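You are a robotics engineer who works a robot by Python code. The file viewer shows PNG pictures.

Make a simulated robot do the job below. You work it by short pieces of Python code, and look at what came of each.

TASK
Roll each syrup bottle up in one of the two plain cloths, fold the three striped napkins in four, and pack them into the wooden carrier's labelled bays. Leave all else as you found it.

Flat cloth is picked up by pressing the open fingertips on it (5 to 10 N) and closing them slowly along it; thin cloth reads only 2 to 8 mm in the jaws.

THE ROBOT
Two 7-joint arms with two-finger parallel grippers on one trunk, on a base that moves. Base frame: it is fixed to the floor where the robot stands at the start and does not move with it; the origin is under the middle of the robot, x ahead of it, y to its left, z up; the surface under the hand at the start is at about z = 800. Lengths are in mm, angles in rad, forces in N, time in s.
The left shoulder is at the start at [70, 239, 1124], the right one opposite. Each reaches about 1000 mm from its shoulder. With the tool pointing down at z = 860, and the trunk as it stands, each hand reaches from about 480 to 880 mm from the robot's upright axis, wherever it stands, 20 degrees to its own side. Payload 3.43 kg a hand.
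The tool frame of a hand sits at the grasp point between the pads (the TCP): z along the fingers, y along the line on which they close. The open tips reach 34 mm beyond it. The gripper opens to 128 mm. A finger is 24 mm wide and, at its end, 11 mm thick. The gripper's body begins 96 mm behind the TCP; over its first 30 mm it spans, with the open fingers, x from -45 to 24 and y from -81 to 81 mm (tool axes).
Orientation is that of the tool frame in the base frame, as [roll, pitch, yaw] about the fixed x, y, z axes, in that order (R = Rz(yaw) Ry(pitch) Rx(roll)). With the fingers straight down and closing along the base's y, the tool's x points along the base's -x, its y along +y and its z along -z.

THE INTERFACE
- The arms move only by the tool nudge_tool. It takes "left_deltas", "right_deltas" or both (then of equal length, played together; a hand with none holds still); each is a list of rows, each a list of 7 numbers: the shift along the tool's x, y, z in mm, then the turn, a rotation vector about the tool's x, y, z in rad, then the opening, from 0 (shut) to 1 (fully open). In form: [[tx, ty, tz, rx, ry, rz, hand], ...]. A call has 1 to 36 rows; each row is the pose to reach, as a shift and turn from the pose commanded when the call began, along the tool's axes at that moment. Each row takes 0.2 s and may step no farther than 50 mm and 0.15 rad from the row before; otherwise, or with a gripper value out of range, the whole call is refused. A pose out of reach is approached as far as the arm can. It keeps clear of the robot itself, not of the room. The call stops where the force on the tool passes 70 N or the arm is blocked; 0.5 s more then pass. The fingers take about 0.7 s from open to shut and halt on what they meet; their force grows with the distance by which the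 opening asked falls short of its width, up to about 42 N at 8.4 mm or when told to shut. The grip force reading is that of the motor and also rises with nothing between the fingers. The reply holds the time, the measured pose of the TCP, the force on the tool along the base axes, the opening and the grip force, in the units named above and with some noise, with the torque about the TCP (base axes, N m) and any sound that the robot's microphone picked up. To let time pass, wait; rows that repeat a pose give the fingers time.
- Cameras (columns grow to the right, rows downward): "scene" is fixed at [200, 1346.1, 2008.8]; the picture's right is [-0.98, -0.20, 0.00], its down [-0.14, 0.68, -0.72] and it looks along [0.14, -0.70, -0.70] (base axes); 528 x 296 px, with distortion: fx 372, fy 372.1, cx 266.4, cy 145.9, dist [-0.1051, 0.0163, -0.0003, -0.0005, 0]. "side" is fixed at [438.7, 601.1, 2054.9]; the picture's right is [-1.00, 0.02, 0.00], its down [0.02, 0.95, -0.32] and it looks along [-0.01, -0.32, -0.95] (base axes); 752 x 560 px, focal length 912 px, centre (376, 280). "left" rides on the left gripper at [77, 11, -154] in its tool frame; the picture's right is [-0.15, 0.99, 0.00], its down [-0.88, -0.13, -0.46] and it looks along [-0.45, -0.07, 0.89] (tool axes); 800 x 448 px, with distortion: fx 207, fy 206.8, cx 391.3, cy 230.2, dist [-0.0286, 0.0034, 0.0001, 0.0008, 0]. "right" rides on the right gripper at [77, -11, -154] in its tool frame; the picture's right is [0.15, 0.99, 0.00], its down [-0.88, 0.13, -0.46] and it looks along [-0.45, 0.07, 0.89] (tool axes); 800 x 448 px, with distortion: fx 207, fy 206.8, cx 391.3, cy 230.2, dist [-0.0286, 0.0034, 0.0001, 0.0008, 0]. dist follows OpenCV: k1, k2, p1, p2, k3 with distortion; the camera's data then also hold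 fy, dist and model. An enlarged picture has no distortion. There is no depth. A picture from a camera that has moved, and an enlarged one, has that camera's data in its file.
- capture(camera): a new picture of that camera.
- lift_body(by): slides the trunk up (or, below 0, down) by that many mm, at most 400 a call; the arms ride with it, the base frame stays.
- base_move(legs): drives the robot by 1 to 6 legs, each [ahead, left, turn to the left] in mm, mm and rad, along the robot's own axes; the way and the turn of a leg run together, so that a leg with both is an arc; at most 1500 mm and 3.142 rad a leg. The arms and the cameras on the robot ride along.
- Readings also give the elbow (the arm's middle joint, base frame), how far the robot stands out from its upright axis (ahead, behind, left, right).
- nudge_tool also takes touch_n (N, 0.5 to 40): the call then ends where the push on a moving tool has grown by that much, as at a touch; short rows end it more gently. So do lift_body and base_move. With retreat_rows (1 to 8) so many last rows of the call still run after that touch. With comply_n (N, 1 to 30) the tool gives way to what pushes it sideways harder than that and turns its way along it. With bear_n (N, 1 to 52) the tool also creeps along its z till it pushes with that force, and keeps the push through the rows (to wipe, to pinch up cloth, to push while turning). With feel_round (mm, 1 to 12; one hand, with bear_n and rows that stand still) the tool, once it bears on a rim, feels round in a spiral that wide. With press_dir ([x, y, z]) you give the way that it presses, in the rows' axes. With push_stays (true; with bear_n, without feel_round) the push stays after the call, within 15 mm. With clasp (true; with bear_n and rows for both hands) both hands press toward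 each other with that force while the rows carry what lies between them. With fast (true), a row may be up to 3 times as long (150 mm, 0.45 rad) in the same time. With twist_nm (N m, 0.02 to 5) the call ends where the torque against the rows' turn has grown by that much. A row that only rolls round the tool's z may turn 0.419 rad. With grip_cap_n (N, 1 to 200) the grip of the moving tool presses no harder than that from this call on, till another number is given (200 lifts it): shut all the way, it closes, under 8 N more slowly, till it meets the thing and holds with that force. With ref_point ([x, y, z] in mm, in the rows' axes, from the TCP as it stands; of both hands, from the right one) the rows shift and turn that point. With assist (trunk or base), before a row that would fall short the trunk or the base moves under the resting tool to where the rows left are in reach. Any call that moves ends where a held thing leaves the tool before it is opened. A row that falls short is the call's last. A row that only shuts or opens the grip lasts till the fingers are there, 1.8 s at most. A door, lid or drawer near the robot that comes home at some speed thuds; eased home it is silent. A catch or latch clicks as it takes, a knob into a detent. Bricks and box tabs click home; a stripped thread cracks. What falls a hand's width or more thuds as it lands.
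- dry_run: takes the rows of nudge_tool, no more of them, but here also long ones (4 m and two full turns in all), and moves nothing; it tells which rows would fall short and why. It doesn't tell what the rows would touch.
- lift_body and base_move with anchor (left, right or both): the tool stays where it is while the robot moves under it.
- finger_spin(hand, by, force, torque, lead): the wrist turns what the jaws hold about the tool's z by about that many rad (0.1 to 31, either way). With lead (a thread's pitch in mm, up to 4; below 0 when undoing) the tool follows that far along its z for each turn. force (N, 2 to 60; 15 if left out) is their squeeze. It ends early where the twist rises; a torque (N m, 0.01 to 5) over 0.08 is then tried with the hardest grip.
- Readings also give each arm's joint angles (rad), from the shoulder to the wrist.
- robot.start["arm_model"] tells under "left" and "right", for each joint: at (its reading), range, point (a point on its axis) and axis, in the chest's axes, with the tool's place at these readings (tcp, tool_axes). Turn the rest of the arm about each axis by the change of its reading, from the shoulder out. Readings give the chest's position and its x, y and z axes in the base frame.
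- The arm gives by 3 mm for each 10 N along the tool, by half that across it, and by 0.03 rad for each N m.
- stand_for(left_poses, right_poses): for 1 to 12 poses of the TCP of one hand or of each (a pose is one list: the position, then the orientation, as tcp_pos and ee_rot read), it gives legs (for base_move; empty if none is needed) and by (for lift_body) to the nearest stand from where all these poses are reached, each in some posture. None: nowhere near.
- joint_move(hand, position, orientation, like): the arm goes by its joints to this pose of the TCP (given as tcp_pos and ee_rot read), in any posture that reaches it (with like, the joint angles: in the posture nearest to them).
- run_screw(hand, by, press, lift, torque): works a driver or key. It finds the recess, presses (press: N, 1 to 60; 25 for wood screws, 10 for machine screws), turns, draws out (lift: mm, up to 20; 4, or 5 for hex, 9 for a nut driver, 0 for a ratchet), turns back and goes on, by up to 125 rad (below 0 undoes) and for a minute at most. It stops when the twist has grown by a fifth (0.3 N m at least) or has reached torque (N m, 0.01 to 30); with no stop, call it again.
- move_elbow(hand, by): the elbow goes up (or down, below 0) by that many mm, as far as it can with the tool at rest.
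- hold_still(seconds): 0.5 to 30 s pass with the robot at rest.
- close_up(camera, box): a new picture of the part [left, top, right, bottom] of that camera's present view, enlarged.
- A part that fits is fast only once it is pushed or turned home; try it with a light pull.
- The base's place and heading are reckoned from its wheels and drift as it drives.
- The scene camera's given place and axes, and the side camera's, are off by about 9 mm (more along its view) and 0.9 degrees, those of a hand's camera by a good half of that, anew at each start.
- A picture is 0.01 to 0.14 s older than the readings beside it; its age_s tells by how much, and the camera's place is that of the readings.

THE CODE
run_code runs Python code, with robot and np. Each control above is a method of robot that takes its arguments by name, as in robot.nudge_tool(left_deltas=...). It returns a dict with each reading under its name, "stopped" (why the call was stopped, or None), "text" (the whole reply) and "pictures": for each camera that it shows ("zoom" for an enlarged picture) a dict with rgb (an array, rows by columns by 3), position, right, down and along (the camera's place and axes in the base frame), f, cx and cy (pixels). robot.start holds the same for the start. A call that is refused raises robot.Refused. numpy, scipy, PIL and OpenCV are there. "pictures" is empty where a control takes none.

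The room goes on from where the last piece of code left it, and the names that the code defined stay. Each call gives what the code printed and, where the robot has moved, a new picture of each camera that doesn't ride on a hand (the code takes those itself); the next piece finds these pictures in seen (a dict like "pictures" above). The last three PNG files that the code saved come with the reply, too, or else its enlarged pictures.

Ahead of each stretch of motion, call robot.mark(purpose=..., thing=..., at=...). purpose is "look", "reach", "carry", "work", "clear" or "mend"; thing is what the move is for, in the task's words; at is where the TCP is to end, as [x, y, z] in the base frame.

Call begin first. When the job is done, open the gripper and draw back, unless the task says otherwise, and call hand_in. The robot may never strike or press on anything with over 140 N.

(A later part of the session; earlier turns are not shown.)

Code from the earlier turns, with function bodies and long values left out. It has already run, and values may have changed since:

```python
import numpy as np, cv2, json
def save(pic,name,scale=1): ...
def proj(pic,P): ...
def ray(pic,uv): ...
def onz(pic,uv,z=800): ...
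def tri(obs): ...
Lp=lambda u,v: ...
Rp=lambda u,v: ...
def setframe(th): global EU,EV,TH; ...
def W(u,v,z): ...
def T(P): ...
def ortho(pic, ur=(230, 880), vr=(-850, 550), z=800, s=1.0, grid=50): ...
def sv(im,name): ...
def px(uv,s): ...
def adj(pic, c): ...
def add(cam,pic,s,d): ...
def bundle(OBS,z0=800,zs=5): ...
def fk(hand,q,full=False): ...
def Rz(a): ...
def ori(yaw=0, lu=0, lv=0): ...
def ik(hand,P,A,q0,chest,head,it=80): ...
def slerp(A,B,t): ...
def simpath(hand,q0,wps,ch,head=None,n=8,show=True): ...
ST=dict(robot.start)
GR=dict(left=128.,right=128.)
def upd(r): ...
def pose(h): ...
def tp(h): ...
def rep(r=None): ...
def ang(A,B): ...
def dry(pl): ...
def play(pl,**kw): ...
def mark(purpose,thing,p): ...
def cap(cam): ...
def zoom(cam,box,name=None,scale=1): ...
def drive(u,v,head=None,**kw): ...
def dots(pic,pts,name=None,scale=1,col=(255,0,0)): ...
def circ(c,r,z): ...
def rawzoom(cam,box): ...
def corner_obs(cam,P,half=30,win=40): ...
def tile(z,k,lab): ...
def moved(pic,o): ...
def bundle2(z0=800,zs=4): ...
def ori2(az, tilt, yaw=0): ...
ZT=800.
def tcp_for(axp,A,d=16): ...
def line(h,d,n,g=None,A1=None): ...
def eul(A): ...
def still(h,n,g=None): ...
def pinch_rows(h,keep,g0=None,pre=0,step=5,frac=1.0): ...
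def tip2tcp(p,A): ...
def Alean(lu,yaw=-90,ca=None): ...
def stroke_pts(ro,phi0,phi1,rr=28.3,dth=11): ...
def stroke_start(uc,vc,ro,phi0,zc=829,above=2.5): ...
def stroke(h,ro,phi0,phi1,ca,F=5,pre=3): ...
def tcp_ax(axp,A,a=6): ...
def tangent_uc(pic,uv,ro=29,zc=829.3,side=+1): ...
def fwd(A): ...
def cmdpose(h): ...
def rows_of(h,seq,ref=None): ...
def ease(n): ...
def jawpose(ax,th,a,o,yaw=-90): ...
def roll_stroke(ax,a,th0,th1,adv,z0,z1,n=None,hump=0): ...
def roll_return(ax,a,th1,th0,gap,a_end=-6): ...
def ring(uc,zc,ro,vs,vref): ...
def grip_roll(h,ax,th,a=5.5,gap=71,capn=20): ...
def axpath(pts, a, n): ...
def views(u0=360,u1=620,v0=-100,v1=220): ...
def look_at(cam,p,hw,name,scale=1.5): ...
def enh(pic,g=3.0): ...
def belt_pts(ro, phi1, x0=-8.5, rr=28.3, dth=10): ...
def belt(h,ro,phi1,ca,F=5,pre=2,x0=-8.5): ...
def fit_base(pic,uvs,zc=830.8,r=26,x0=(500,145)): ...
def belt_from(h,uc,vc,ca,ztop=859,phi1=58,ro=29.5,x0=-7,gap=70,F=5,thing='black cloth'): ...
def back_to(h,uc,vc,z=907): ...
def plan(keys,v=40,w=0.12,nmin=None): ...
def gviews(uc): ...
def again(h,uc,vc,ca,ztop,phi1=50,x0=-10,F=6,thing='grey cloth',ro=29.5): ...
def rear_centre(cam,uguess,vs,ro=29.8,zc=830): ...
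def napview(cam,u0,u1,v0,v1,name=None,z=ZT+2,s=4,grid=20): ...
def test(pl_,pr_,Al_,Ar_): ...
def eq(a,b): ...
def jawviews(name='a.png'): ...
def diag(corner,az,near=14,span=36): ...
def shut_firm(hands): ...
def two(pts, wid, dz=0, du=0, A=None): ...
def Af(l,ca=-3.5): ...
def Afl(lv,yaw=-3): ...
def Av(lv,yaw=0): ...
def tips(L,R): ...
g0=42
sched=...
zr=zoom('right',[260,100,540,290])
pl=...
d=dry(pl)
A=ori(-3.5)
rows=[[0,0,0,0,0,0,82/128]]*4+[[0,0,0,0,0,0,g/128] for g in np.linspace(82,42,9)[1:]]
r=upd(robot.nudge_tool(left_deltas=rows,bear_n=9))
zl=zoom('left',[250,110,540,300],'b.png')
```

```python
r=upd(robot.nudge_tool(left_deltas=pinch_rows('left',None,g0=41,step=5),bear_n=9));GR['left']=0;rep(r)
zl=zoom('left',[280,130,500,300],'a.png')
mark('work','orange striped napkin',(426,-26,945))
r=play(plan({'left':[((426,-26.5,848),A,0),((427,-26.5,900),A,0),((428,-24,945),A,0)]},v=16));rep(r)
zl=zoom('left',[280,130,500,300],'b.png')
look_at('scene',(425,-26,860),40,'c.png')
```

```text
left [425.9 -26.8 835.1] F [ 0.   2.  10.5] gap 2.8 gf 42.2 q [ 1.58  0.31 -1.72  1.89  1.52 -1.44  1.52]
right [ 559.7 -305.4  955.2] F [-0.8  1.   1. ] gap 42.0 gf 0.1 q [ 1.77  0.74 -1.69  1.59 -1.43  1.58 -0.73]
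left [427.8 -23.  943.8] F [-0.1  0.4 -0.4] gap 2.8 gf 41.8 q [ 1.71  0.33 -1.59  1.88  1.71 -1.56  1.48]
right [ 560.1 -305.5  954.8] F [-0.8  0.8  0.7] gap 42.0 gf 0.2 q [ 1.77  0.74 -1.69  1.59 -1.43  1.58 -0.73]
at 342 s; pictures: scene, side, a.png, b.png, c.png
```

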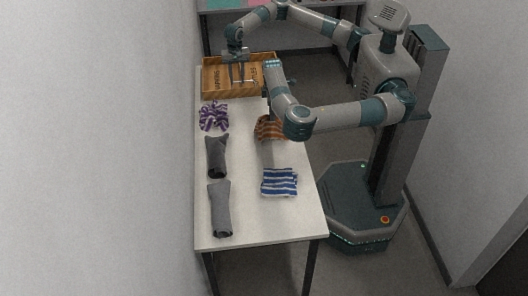

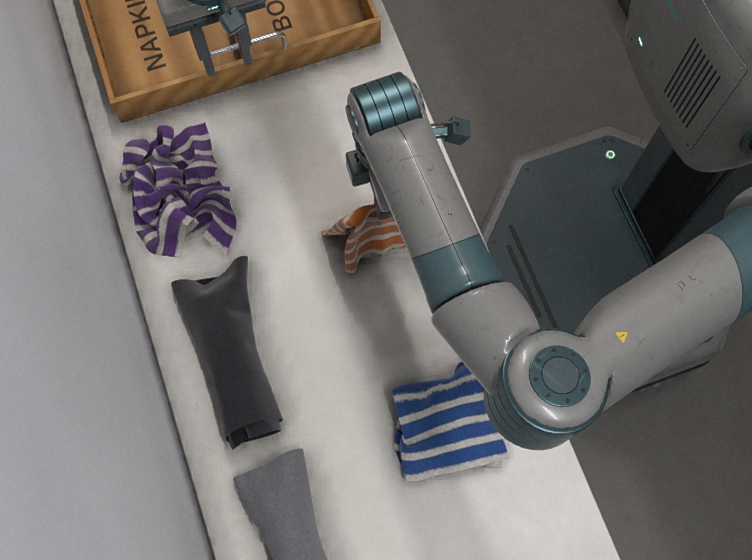

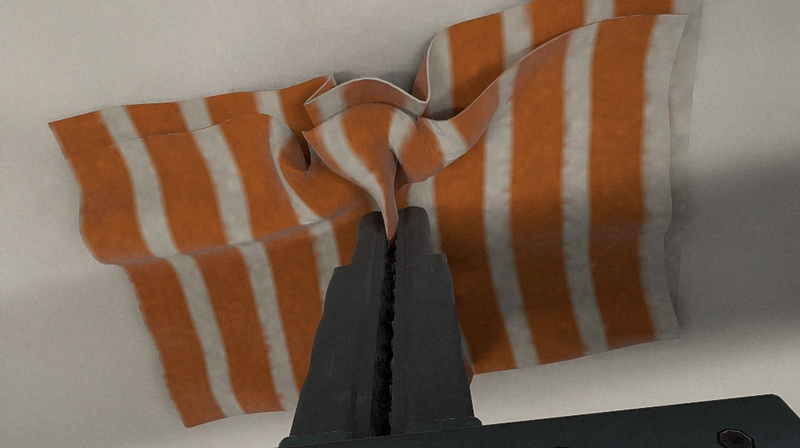

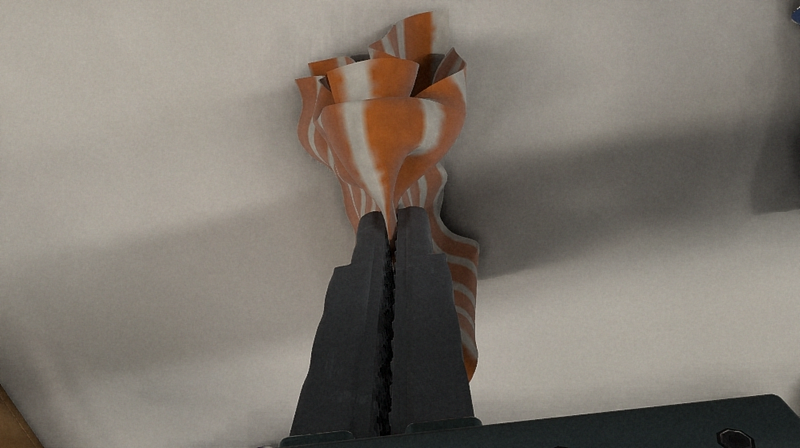

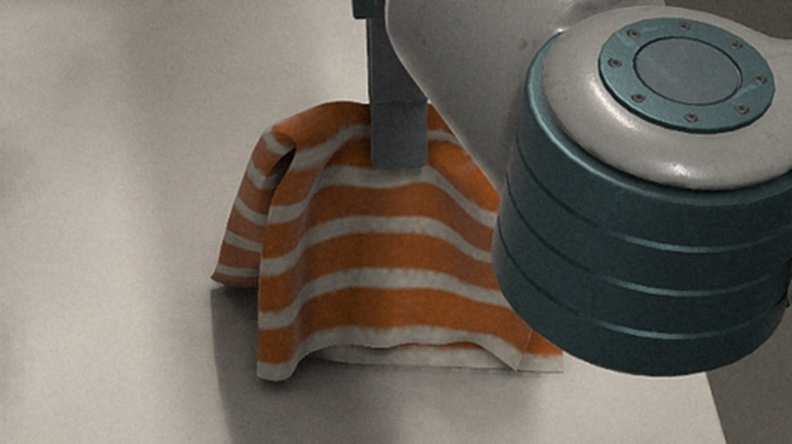

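```python
pts=[((430,50,928),0,-2),((432,138,928),0,0),((432,150,916),-4,0),((432,124,896),-12,0),((432,84,858),-25,0),((432,45,823),-36,0),((432,28,812),-40,0)]
keys=[(tip2tcp(p,Av(l,y)),Av(l,y),0) for p,l,y in pts]
pl=plan({'left':keys},v=22,w=0.1)
d=dry(pl);print(d['text'][:400]);print(len(pl['left']))
if 'every row' in d['text']:
    mark('work','orange striped napkin',keys[-1][0])
    r=play(pl);rep(r)
    zl=zoom('left',[280,130,500,300],'b.png')
    look_at('scene',(430,70,810),40,'c.png')
    napview('side',320,540,-40,210,'a.png',s=3.5,grid=20)
```

```text
18 rows; every row is in reach
every row is in reach
18
left [433.    6.4 838.5] F [ 1.   0.8 -2. ] gap 2.6 gf 41.8 q [ 1.75 -0.06 -2.08  1.61  1.75 -1.75  1.57]
right [ 560.1 -305.7  954.7] F [-0.5  1.1  0.8] gap 42.0 gf 0.1 q [ 1.77  0.74 -1.69  1.59 -1.42  1.58 -0.73]
at 347 s; pictures: scene, side, b.png, c.png, a.png
```

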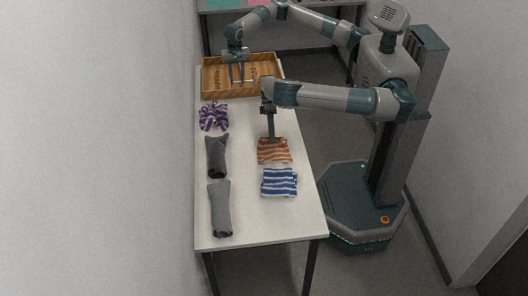

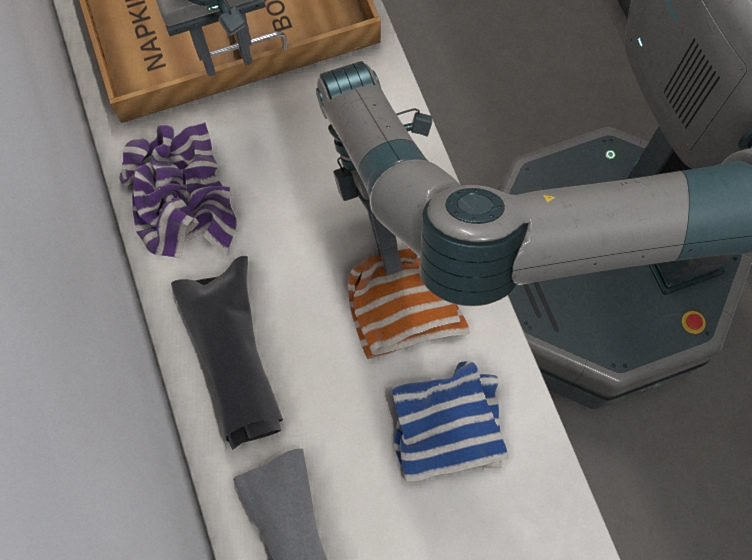

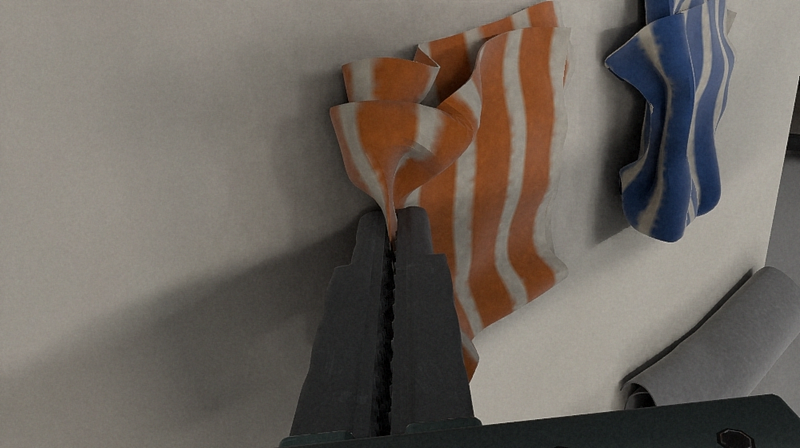

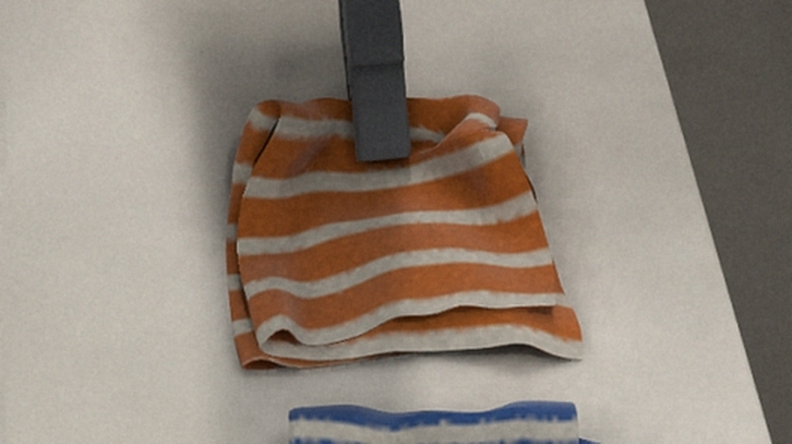

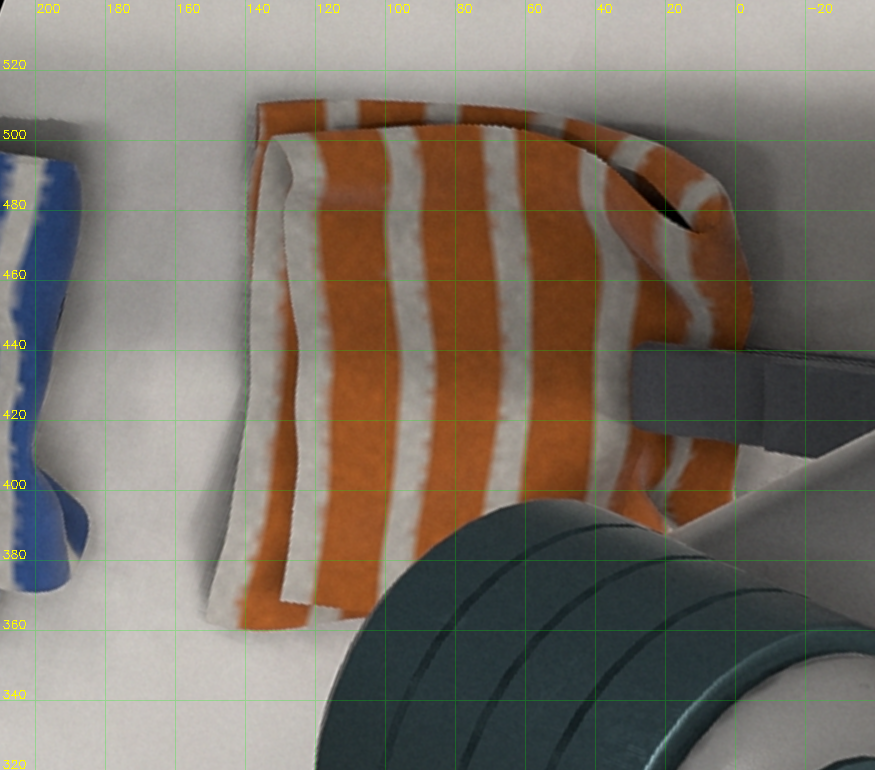

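```python
mark('clear','orange striped napkin',(470,0,935))
P,A=pose('left')
up=A[:,1]*np.sign(A[2,1])
seq=[(P+up*(g-3)/2,A,g) for g in (16,28,40)]
r=play({'left':seq})
p=tp('left')
keys=[((p[0],p[1]-28,p[2]+3),A,44),((p[0]+2,p[1]-58,p[2]+16),A,44),((455,-55,915),Av(-20,-15),44),((510,0,950),ori(-60),44)]
r=play(plan({'left':keys},v=24,w=0.14));rep(r)
look_at('scene',(430,70,810),40,'c.png')
napview('side',320,540,-40,210,'a.png',s=3.5,grid=20)
```

```text
left [510.5   0.6 950. ] F [0.5 0.3 0.3] gap 43.6 gf 0.0 q [ 1.77  0.33 -1.68  1.64  1.75 -1.52  0.25]
right [ 560.1 -305.4  954.7] F [-0.6  1.4  0.5] gap 42.0 gf 0.0 q [ 1.77  0.74 -1.69  1.59 -1.42  1.58 -0.73]
at 352 s; pictures: scene, side, c.png, a.png
```

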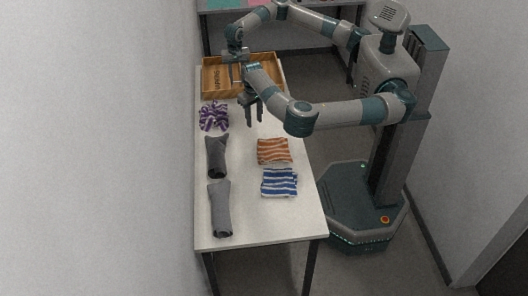

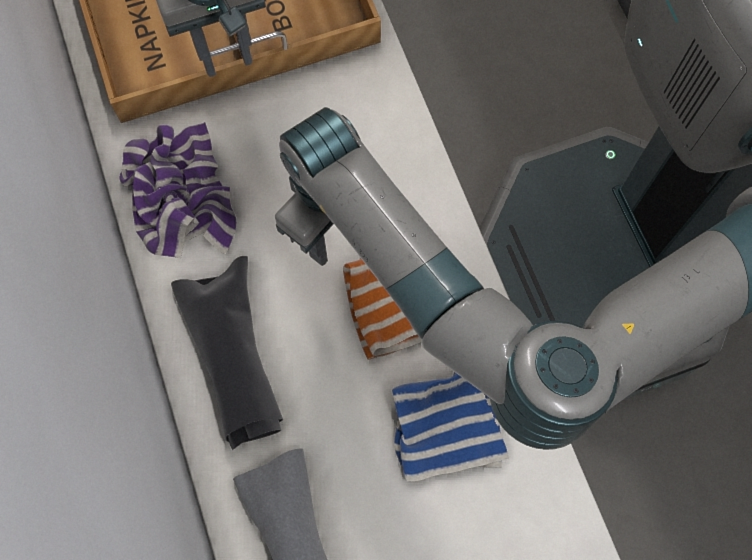

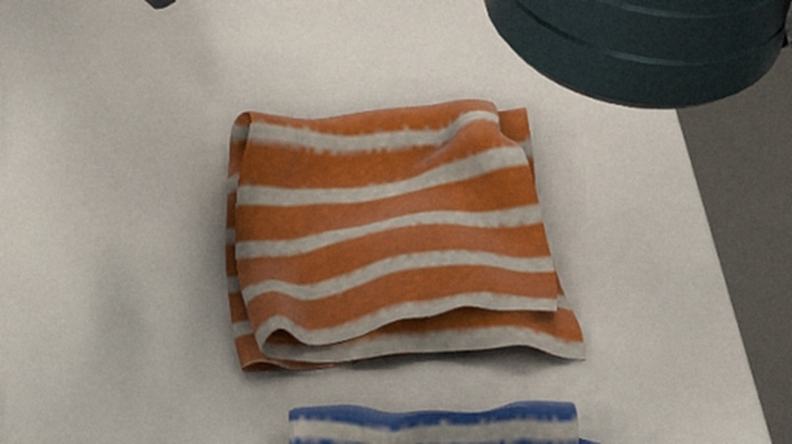

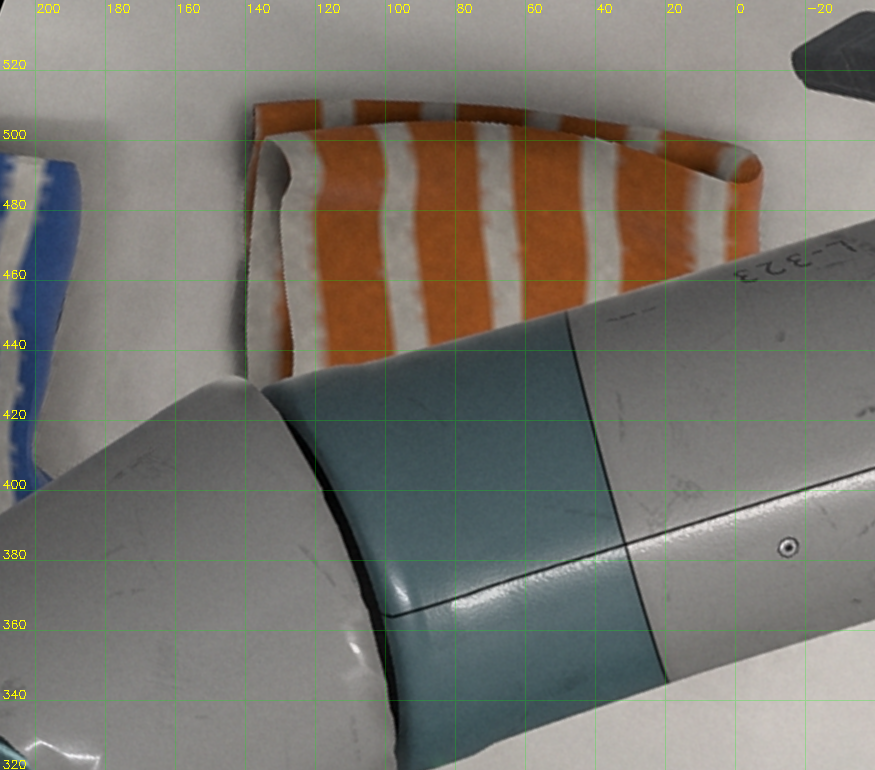

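```python
zA=look_at('left',(650,-115,810),32,'a.png',1.3)
zB=look_at('side',(650,-115,810),48,'b.png',1.3)
zC=look_at('right',(650,-115,810),55,'c.png',1.3)
zD=look_at('scene',(650,-115,810),18,None,1.3)
print(zA['rgb'].shape,zB['rgb'].shape,zC['rgb'].shape)
```

```text
(448, 800, 3) (560, 752, 3) (448, 800, 3)
at 352 s; pictures: a.png, b.png, c.png
```

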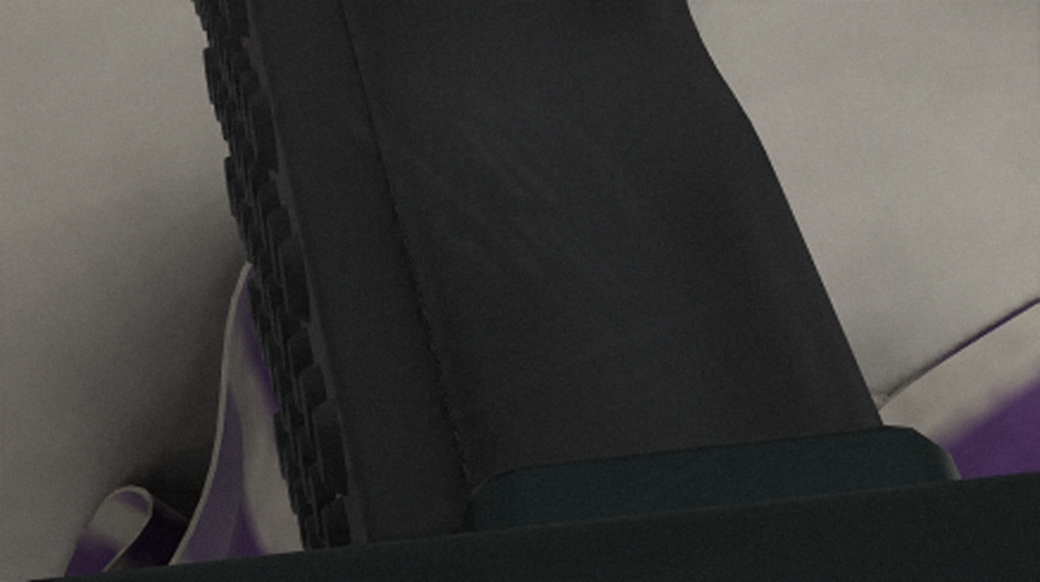

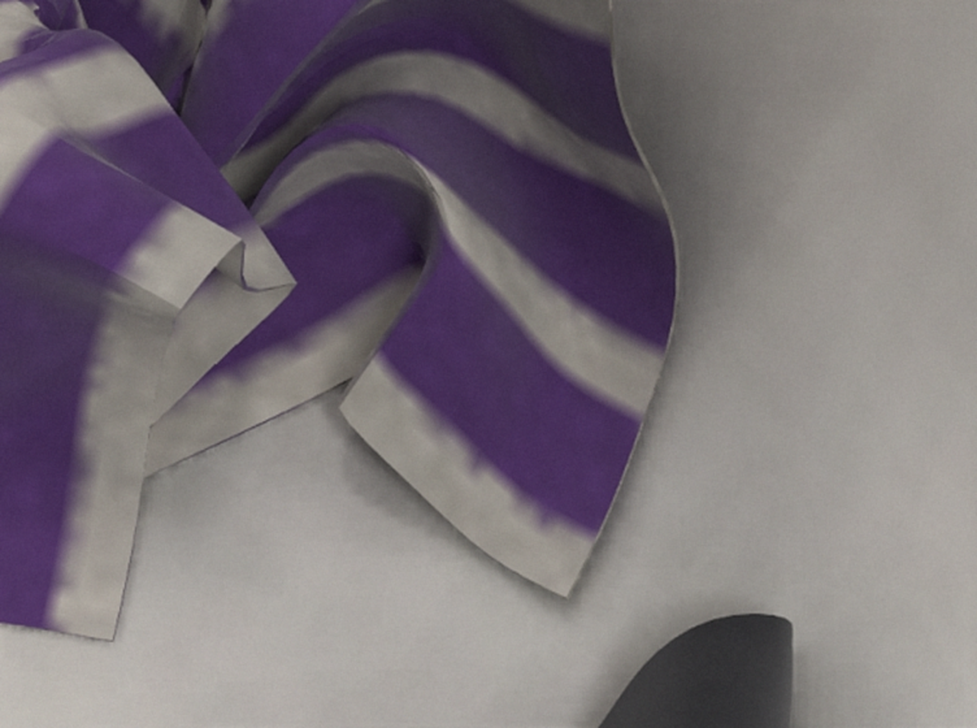

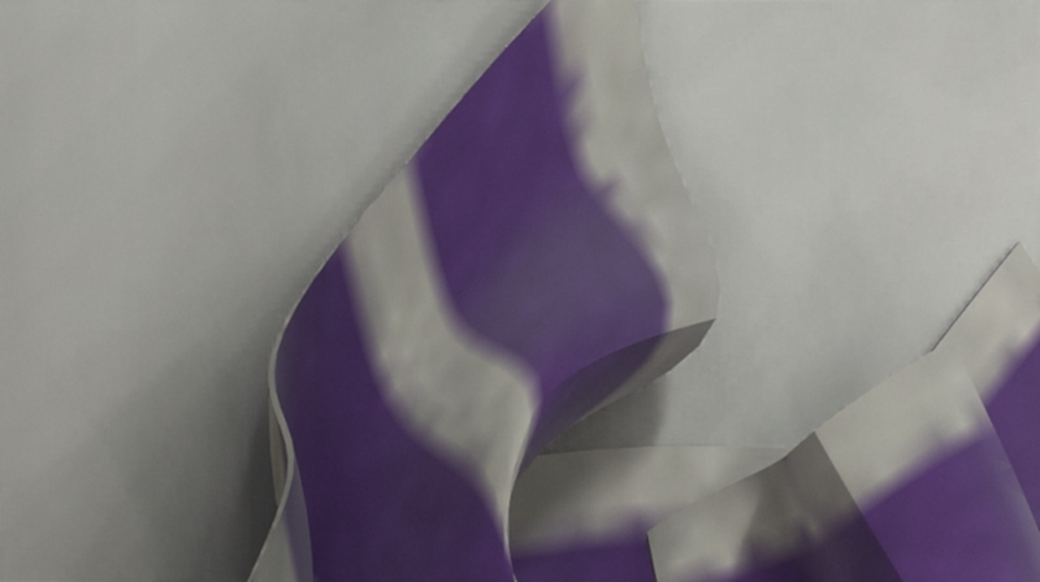

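```python
for nm_,b_,c_ in [('ridge top edge',(342,405),(714,320)),('stripe2 near a',(642,420),(412,160)),('stripe2 near b',(665,352),(345,238)),('stripe1 ridge',(381,352),(668,335)),('stripe2 ridge',(440,225),(540,400))]:
    P,e=tri([(zB,np.array(b_)/1.3),(zC,np.array(c_)/1.3)]);print(nm_,T(P).round(1),e)
print('corner',T(onz(zB,np.array((568,597))/1.3,801)).round(1) if True else '')
print('lower edge',[T(onz(zB,np.array(p_)/1.3,801)).round(1) for p_ in [(350,380),(147,476)]])
zC2=look_at('right',(660,-105,810),75,'c.png',1.3)
zE=look_at('right',(640,-275,805),45,'a.png',1.3)
zF=look_at('side',(650,-270,805),40,'b.png',1.3)
```

```text
ridge top edge [ 672.3 -115.2  815.6] [array([-4.3, -0.7]), array([-4., -3.])]
stripe2 near a [ 633.1 -102.5  805.5] [array([-5. , -0.1]), array([-5. , -2.9])]
stripe2 near b [ 626.8 -111.   806.5] [array([-5.1, -0. ]), array([-5.1, -2.9])]
stripe1 ridge [ 664.8 -119.1  820.5] [array([-6.3, -0.9]), array([-5.9, -4.3])]
stripe2 ridge [ 649.7 -130.6  828.8] [array([0.9, 0.1]), array([0.8, 0.6])]
corner [[650.4 -81.6 801. ]]
lower edge [array([[ 670.2, -124.6,  801. ]]), array([[ 702. , -120.4,  801. ]])]
at 352 s; pictures: c.png, a.png, b.png
```

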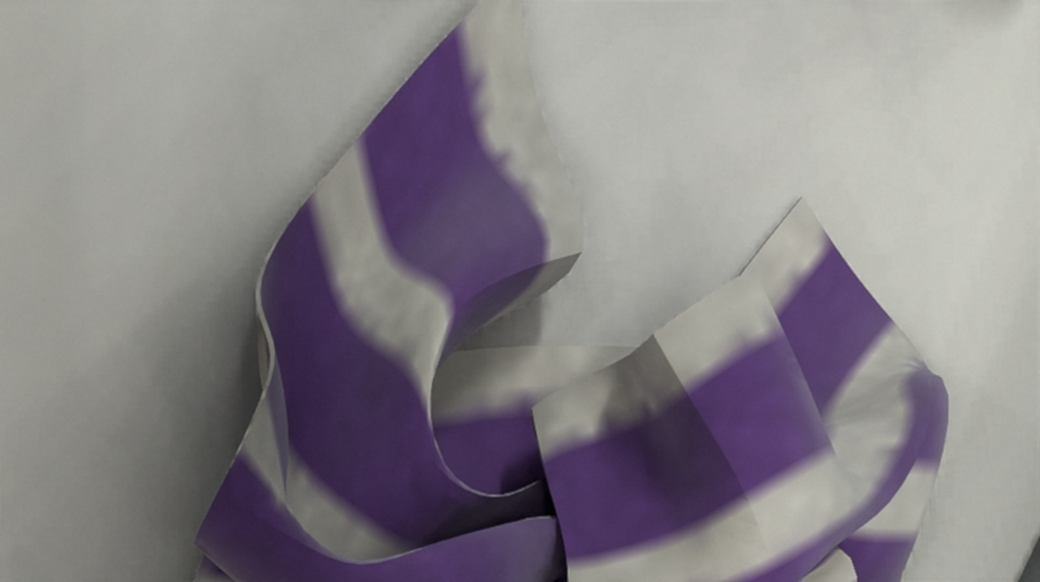

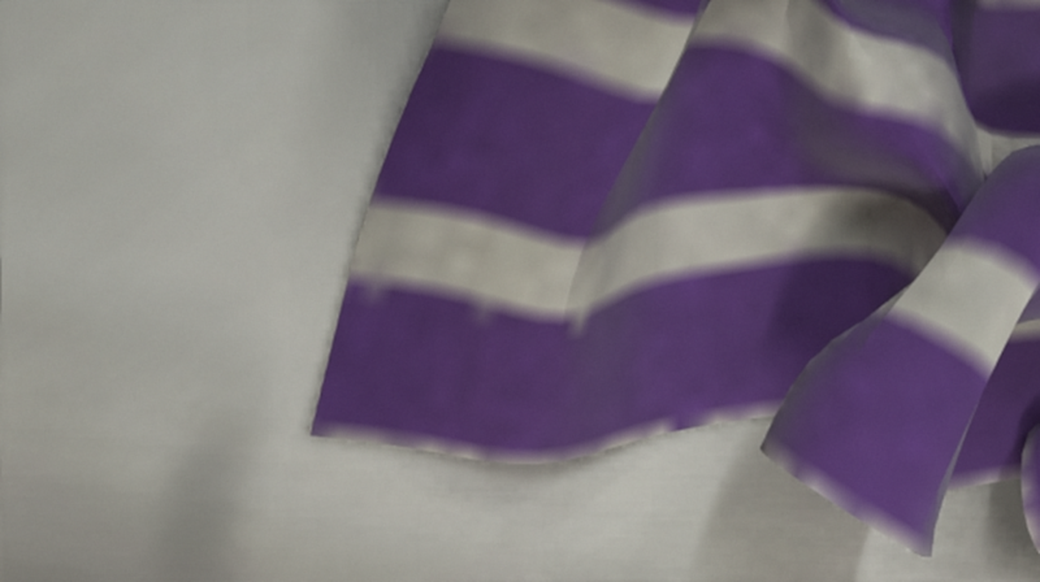

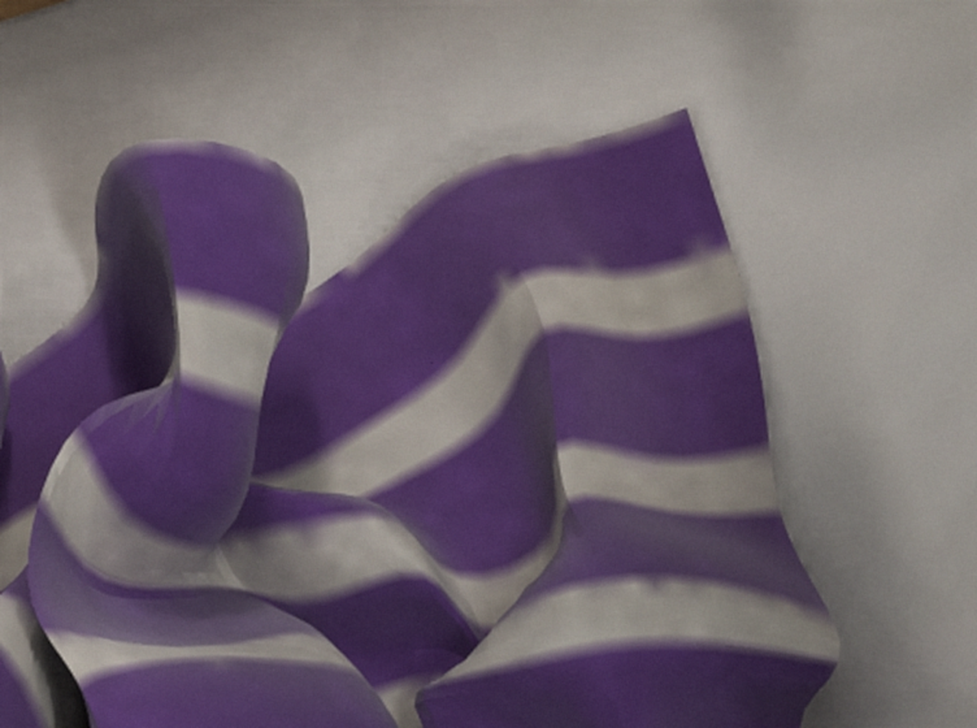

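```python
AL=ori(-145)
mark('reach','purple striped napkin',(656.5,-113.5,840))
r=drive(-92,-165,anchor='both');rep(r);print(T([*ST['robot x, y, heading'][:2],0]),ST['robot x, y, heading'][2])
pl=plan({'left':[((600,-62,935),ori(-110),36),((652,-107,900),ori(-142),31),((656.5,-113.5,875),AL,30)],
 'right':[((585,-307,955),ori(-90),38),((605,-308,955),ori(-90),34),((612,-308,955),ori(-90),33)]},v=28,w=0.14)
d=dry(pl);print(d['text'][:400])
if 'every row' in d['text']:
    r=play(pl);rep(r)
    zl=zoom('left',[320,160,470,280],'a.png',1.4)
    sv(ortho(zl,(600,720),(-180,-50),ZT+20,s=6,grid=10),'b.png')
    look_at('side',(655,-115,830),70,'c.png',1.2)
```

```text
left [509.4   3.4 950.3] F [ 1.2 -0.3  0.1] gap 43.6 gf 0.0 q [ 1.79  0.63 -1.7   1.79  1.74 -1.53  0.1 ]
right [ 559.9 -303.2  954.9] F [-0.3  0.2  0.1] gap 42.0 gf 0.0 q [ 1.76  0.49 -1.68  1.56 -1.4   1.55 -0.51]
[ -91.73 -163.54    0.  ] 0.321
14 rows; every row is in reach
every row is in reach
left [ 656.5 -114.7  875.4] F [ 0.6 -0.3  0.8] gap 30.6 gf 0.0 q [ 1.6   0.18 -1.66  1.03  1.64 -1.51 -1.68]
right [ 612.3 -308.1  955. ] F [-0.5  0.5  1. ] gap 33.0 gf 0.2 q [ 1.74  0.42 -1.67  1.34 -1.41  1.57 -0.66]
at 359 s; pictures: scene, side, a.png, b.png, c.png
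```

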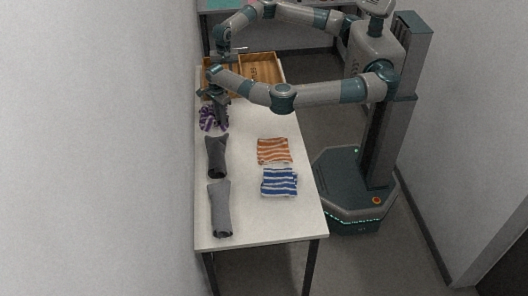

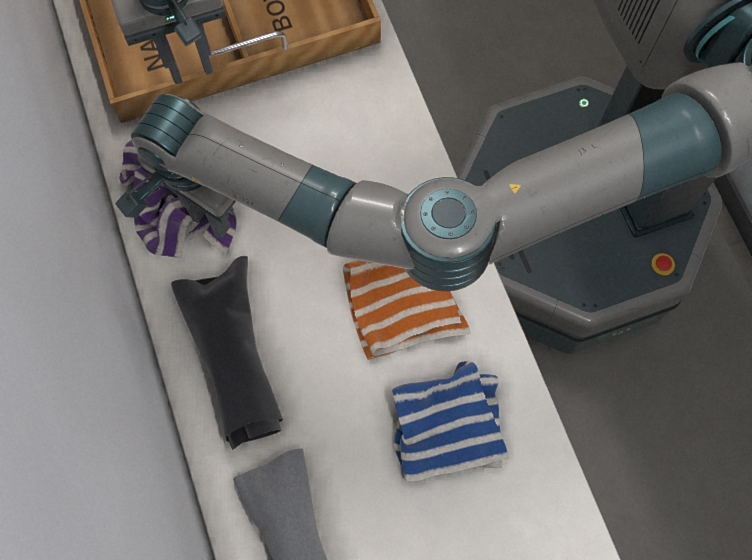

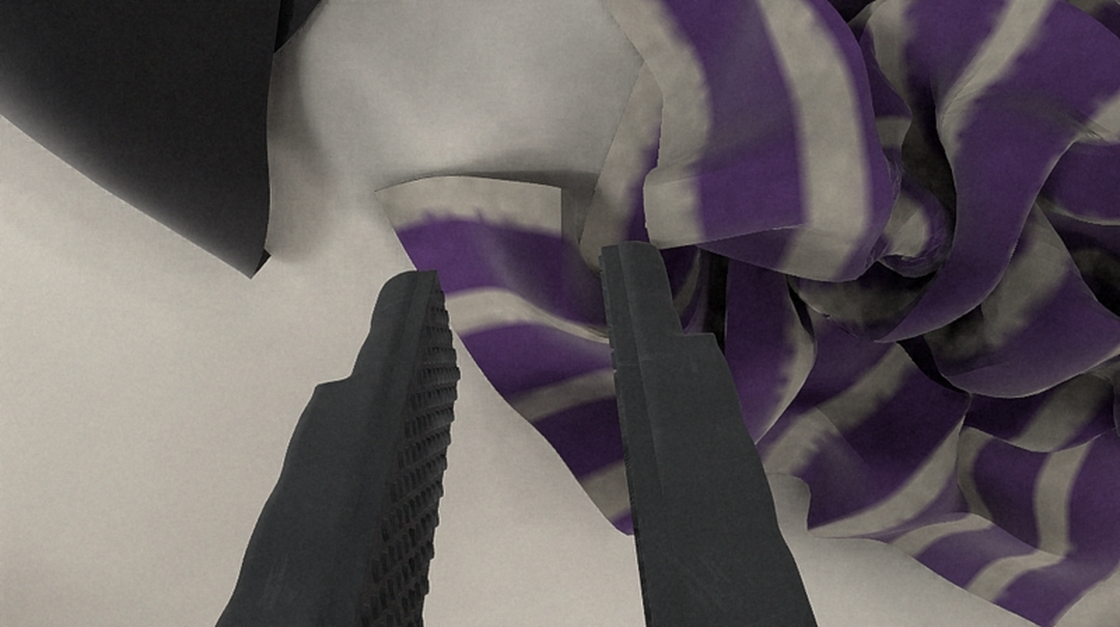

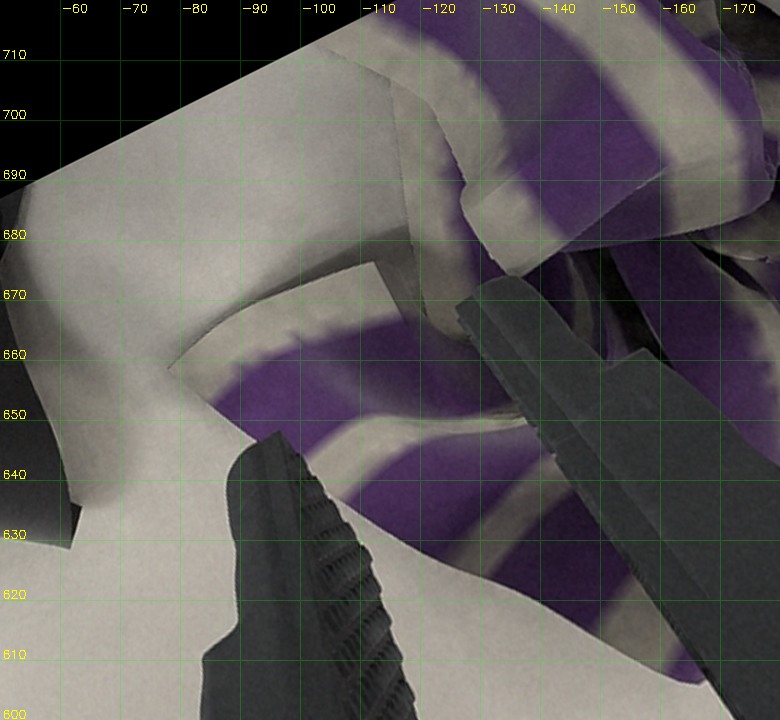

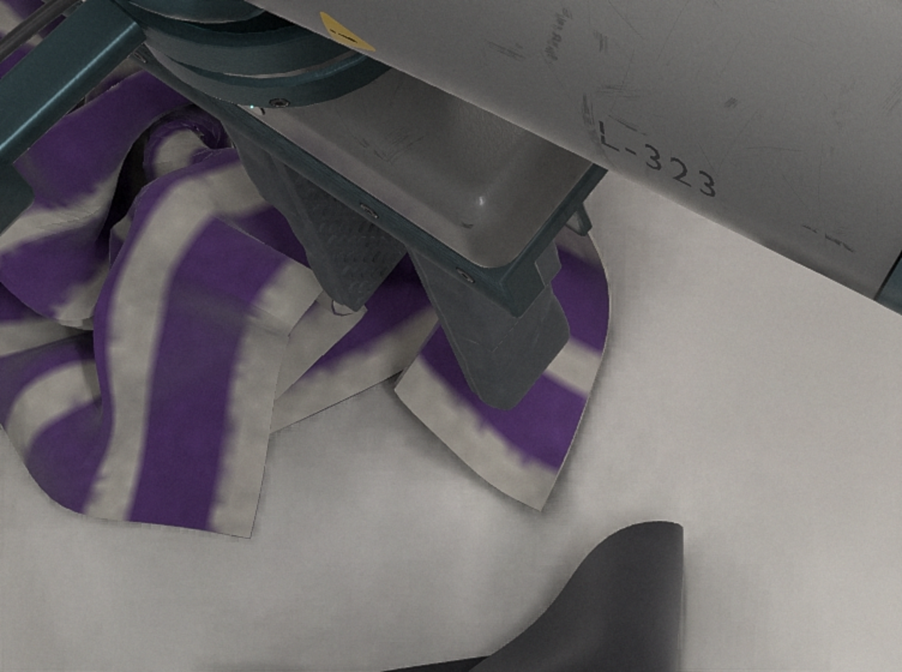

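```python
dd=np.array([0.574,-0.819])
p0=np.array([657.6,-116]);p1=p0+dd*11
r=play(plan({'left':[((*p0,852),AL,30.6),((*p0,839),AL,30.6)]},v=13))
zl=zoom('left',[330,170,460,270],'a.png',1.3)
seq=[(W(*(p0+(p1-p0)*f),839),AL,g) for f,g in ((.25,24),(.5,18),(.7,13),(1,0),(1,0))]
r=play({'left':seq});rep(r)
zl=zoom('left',[330,170,460,270],'b.png',1.3)
```

```text
left [ 663.6 -124.7  838.9] F [-1.  -0.2 -0.6] gap 2.4 gf 4.4 q [ 1.56  0.14 -1.69  0.95  1.63 -1.47 -1.71]
right [ 612.2 -308.2  954.9] F [-0.5  0.6  0.8] gap 33.0 gf 0.1 q [ 1.74  0.42 -1.67  1.34 -1.41  1.57 -0.66]
at 362 s; pictures: scene, side, a.png, b.png
```

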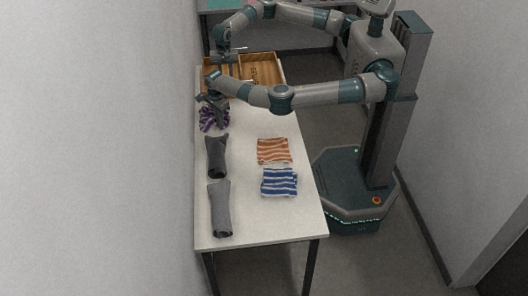

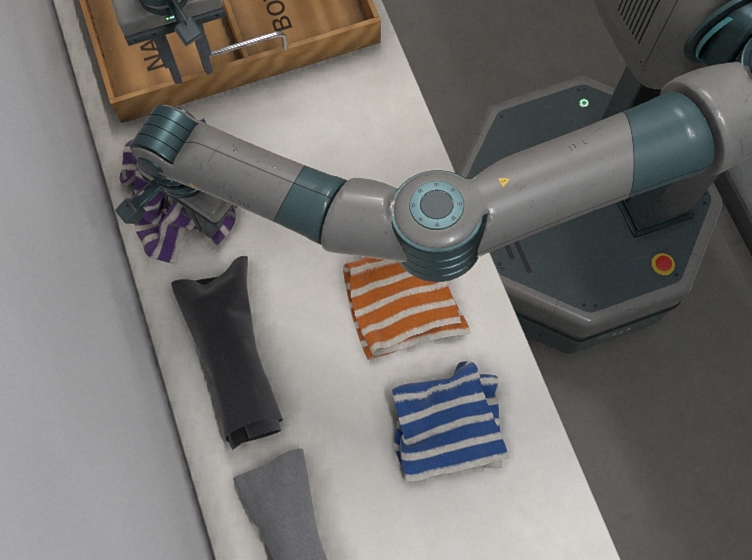

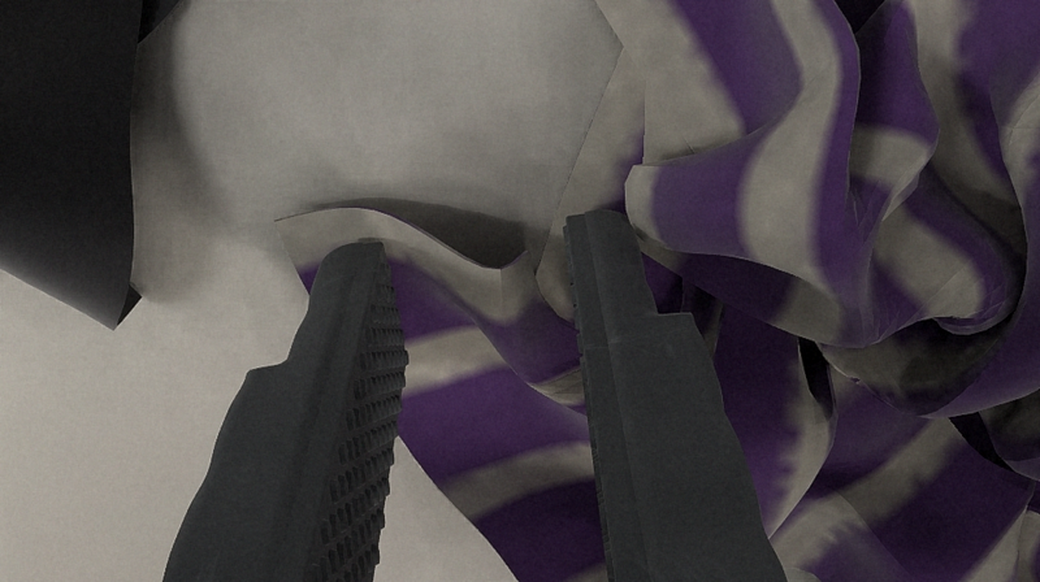

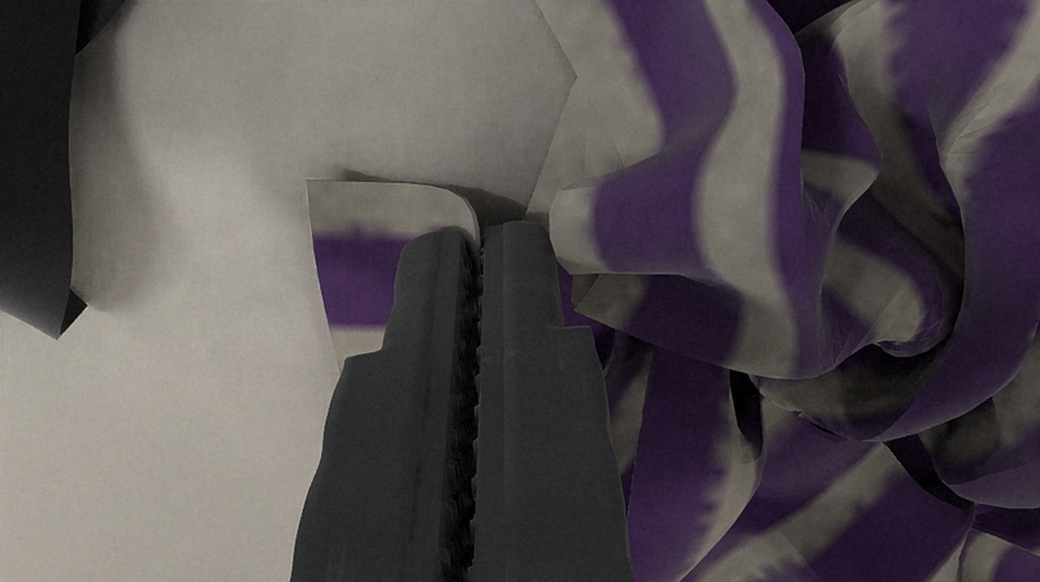

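```python
AR=ori(-86,-0.3)
mark('reach','purple striped napkin',(644.5,-280,835))
pl=plan({'left':[((660,-118,850),ori(-135),0),((651,-103,864),ori(-108),0),((646,-97,868),ori(-92),0),((646,-97,868),ori(-92),0)],
 'right':[((613,-300,935),ori(-89),33),((618,-284,888),AR,33),((638,-280,851),AR,33),((644.5,-280,836.3),AR,33)]},v=20,w=0.14)
d=dry(pl);print(d['text'][:400])
if 'every row' in d['text']:
    r=play(pl);rep(r)
    jawviews('a.png')
```

```text
10 rows; every row is in reach
every row is in reach
left [645.9 -97.1 867.6] F [-0.3 -0.5  0.7] gap 2.4 gf 4.6 q [ 1.59  0.24 -1.66  1.13  1.62 -1.49 -0.73]
right [ 644.3 -280.3  836.8] F [-0.9  0.9  1. ] gap 33.0 gf 0.1 q [ 1.57  0.31 -1.72  1.16 -1.52  1.44 -0.8 ]
at 365 s; pictures: scene, side, a.png
```

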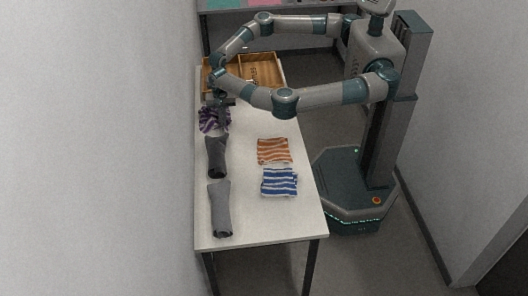

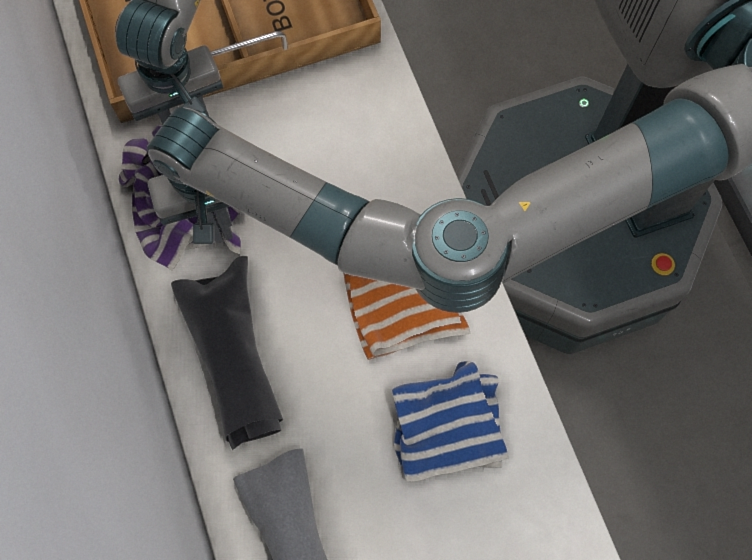

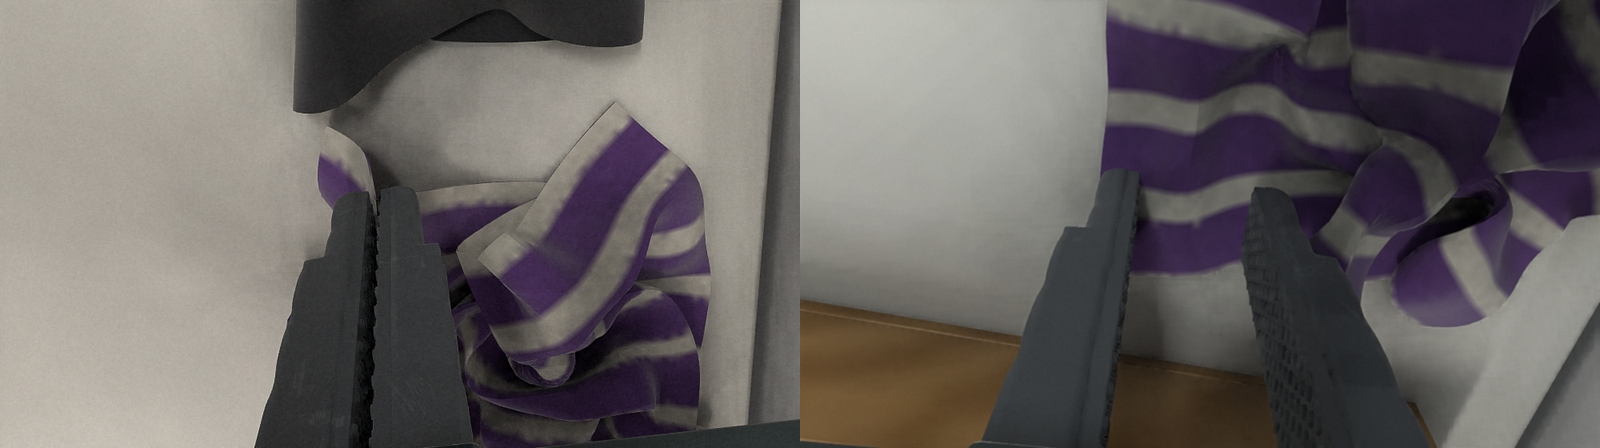

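```python
r=upd(robot.nudge_tool(right_deltas=pinch_rows('right',(1,0,0),g0=33,pre=3,step=4,frac=0.7),bear_n=8));GR['right']=0;rep(r)
jawviews('a.png')
```

```text
left [645.5 -96.9 867.9] F [-0.1 -0.2  0.4] gap 2.4 gf 4.7 q [ 1.59  0.24 -1.66  1.13  1.62 -1.49 -0.73]
right [ 653.7 -279.4  835.1] F [-2.2  0.3  9.2] gap 1.9 gf 42.3 q [ 1.56  0.29 -1.72  1.1  -1.52  1.44 -0.83]
at 367 s; pictures: scene, side, a.png
```

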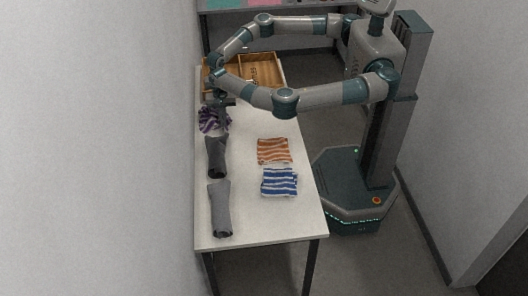

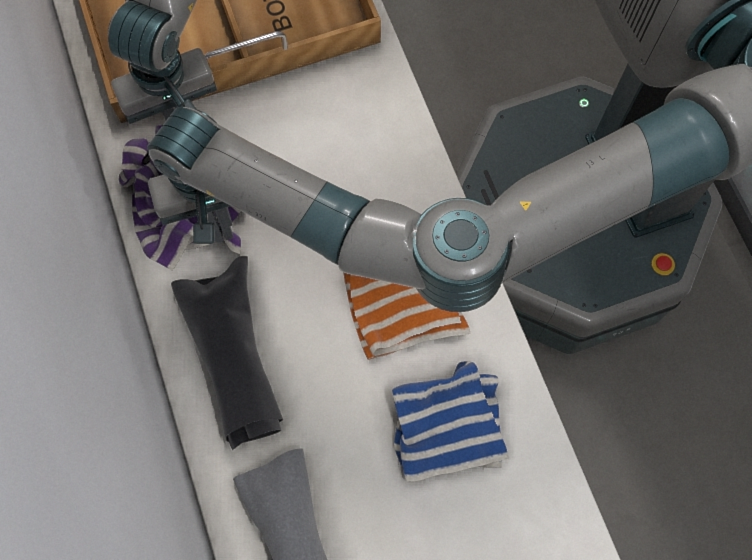

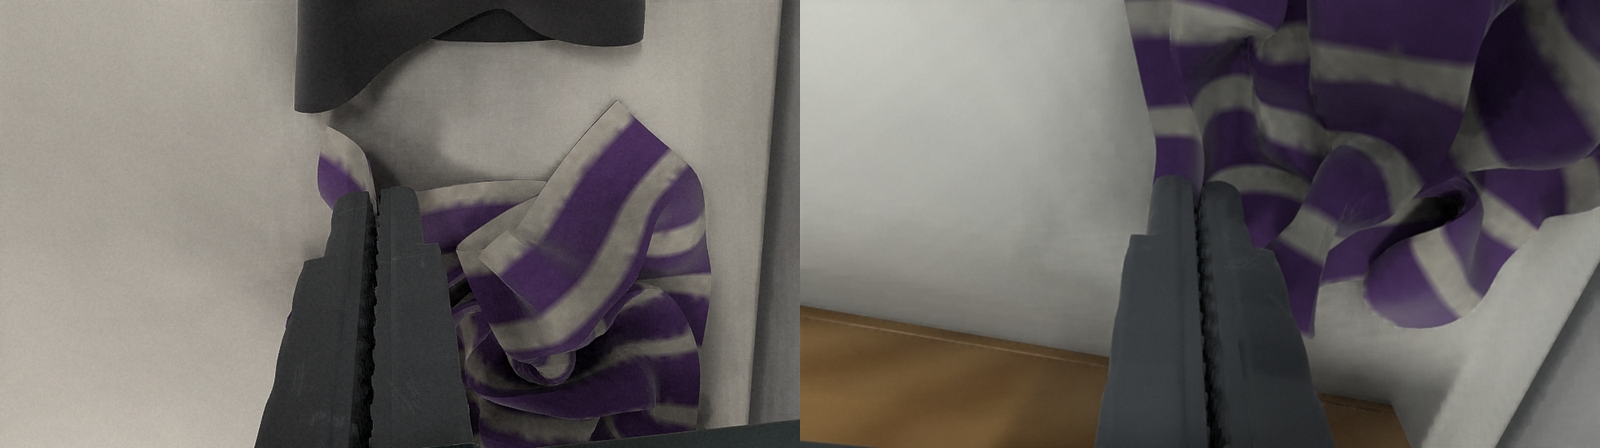

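```python
vc=-170
mark('work','purple striped napkin',(256,vc+123,1085))
k=two([(636,-188,890,-3),(565,-182,995,-4),(420,-174,1066,0),(290,vc,1074,3),(254,vc,1064,3)],[190,214,234,242,244],dz=14)
pl=plan(k,v=32)
d=dry(pl);print(d['text'][:300])
if 'every row' in d['text']:
    r=play(pl);rep(r)
    look_at('side',(280,vc,930),170,'a.png',1.2)
    look_at('scene',(280,vc,930),70,'b.png',1.2)
    sv(np.vstack([cap('left')['rgb'],cap('right')['rgb']]).astype(np.uint8),'c.png')
```

```text
19 rows; every row is in reach
every row is in reach
left [ 256.9  -49.1 1091.5] F [ 0.2 -0.6  0. ] gap 2.4 gf 5.0 q [ 2.07  0.6  -1.42  2.32  2.21 -1.58  0.2 ]
right [ 254.8 -292.3 1102.7] F [-0.3  0.5  0.9] gap 1.9 gf 42.5 q [ 2.11  0.62 -1.44  2.31 -0.9   1.58  0.16]
at 374 s; pictures: scene, side, a.png, b.png, c.png
```

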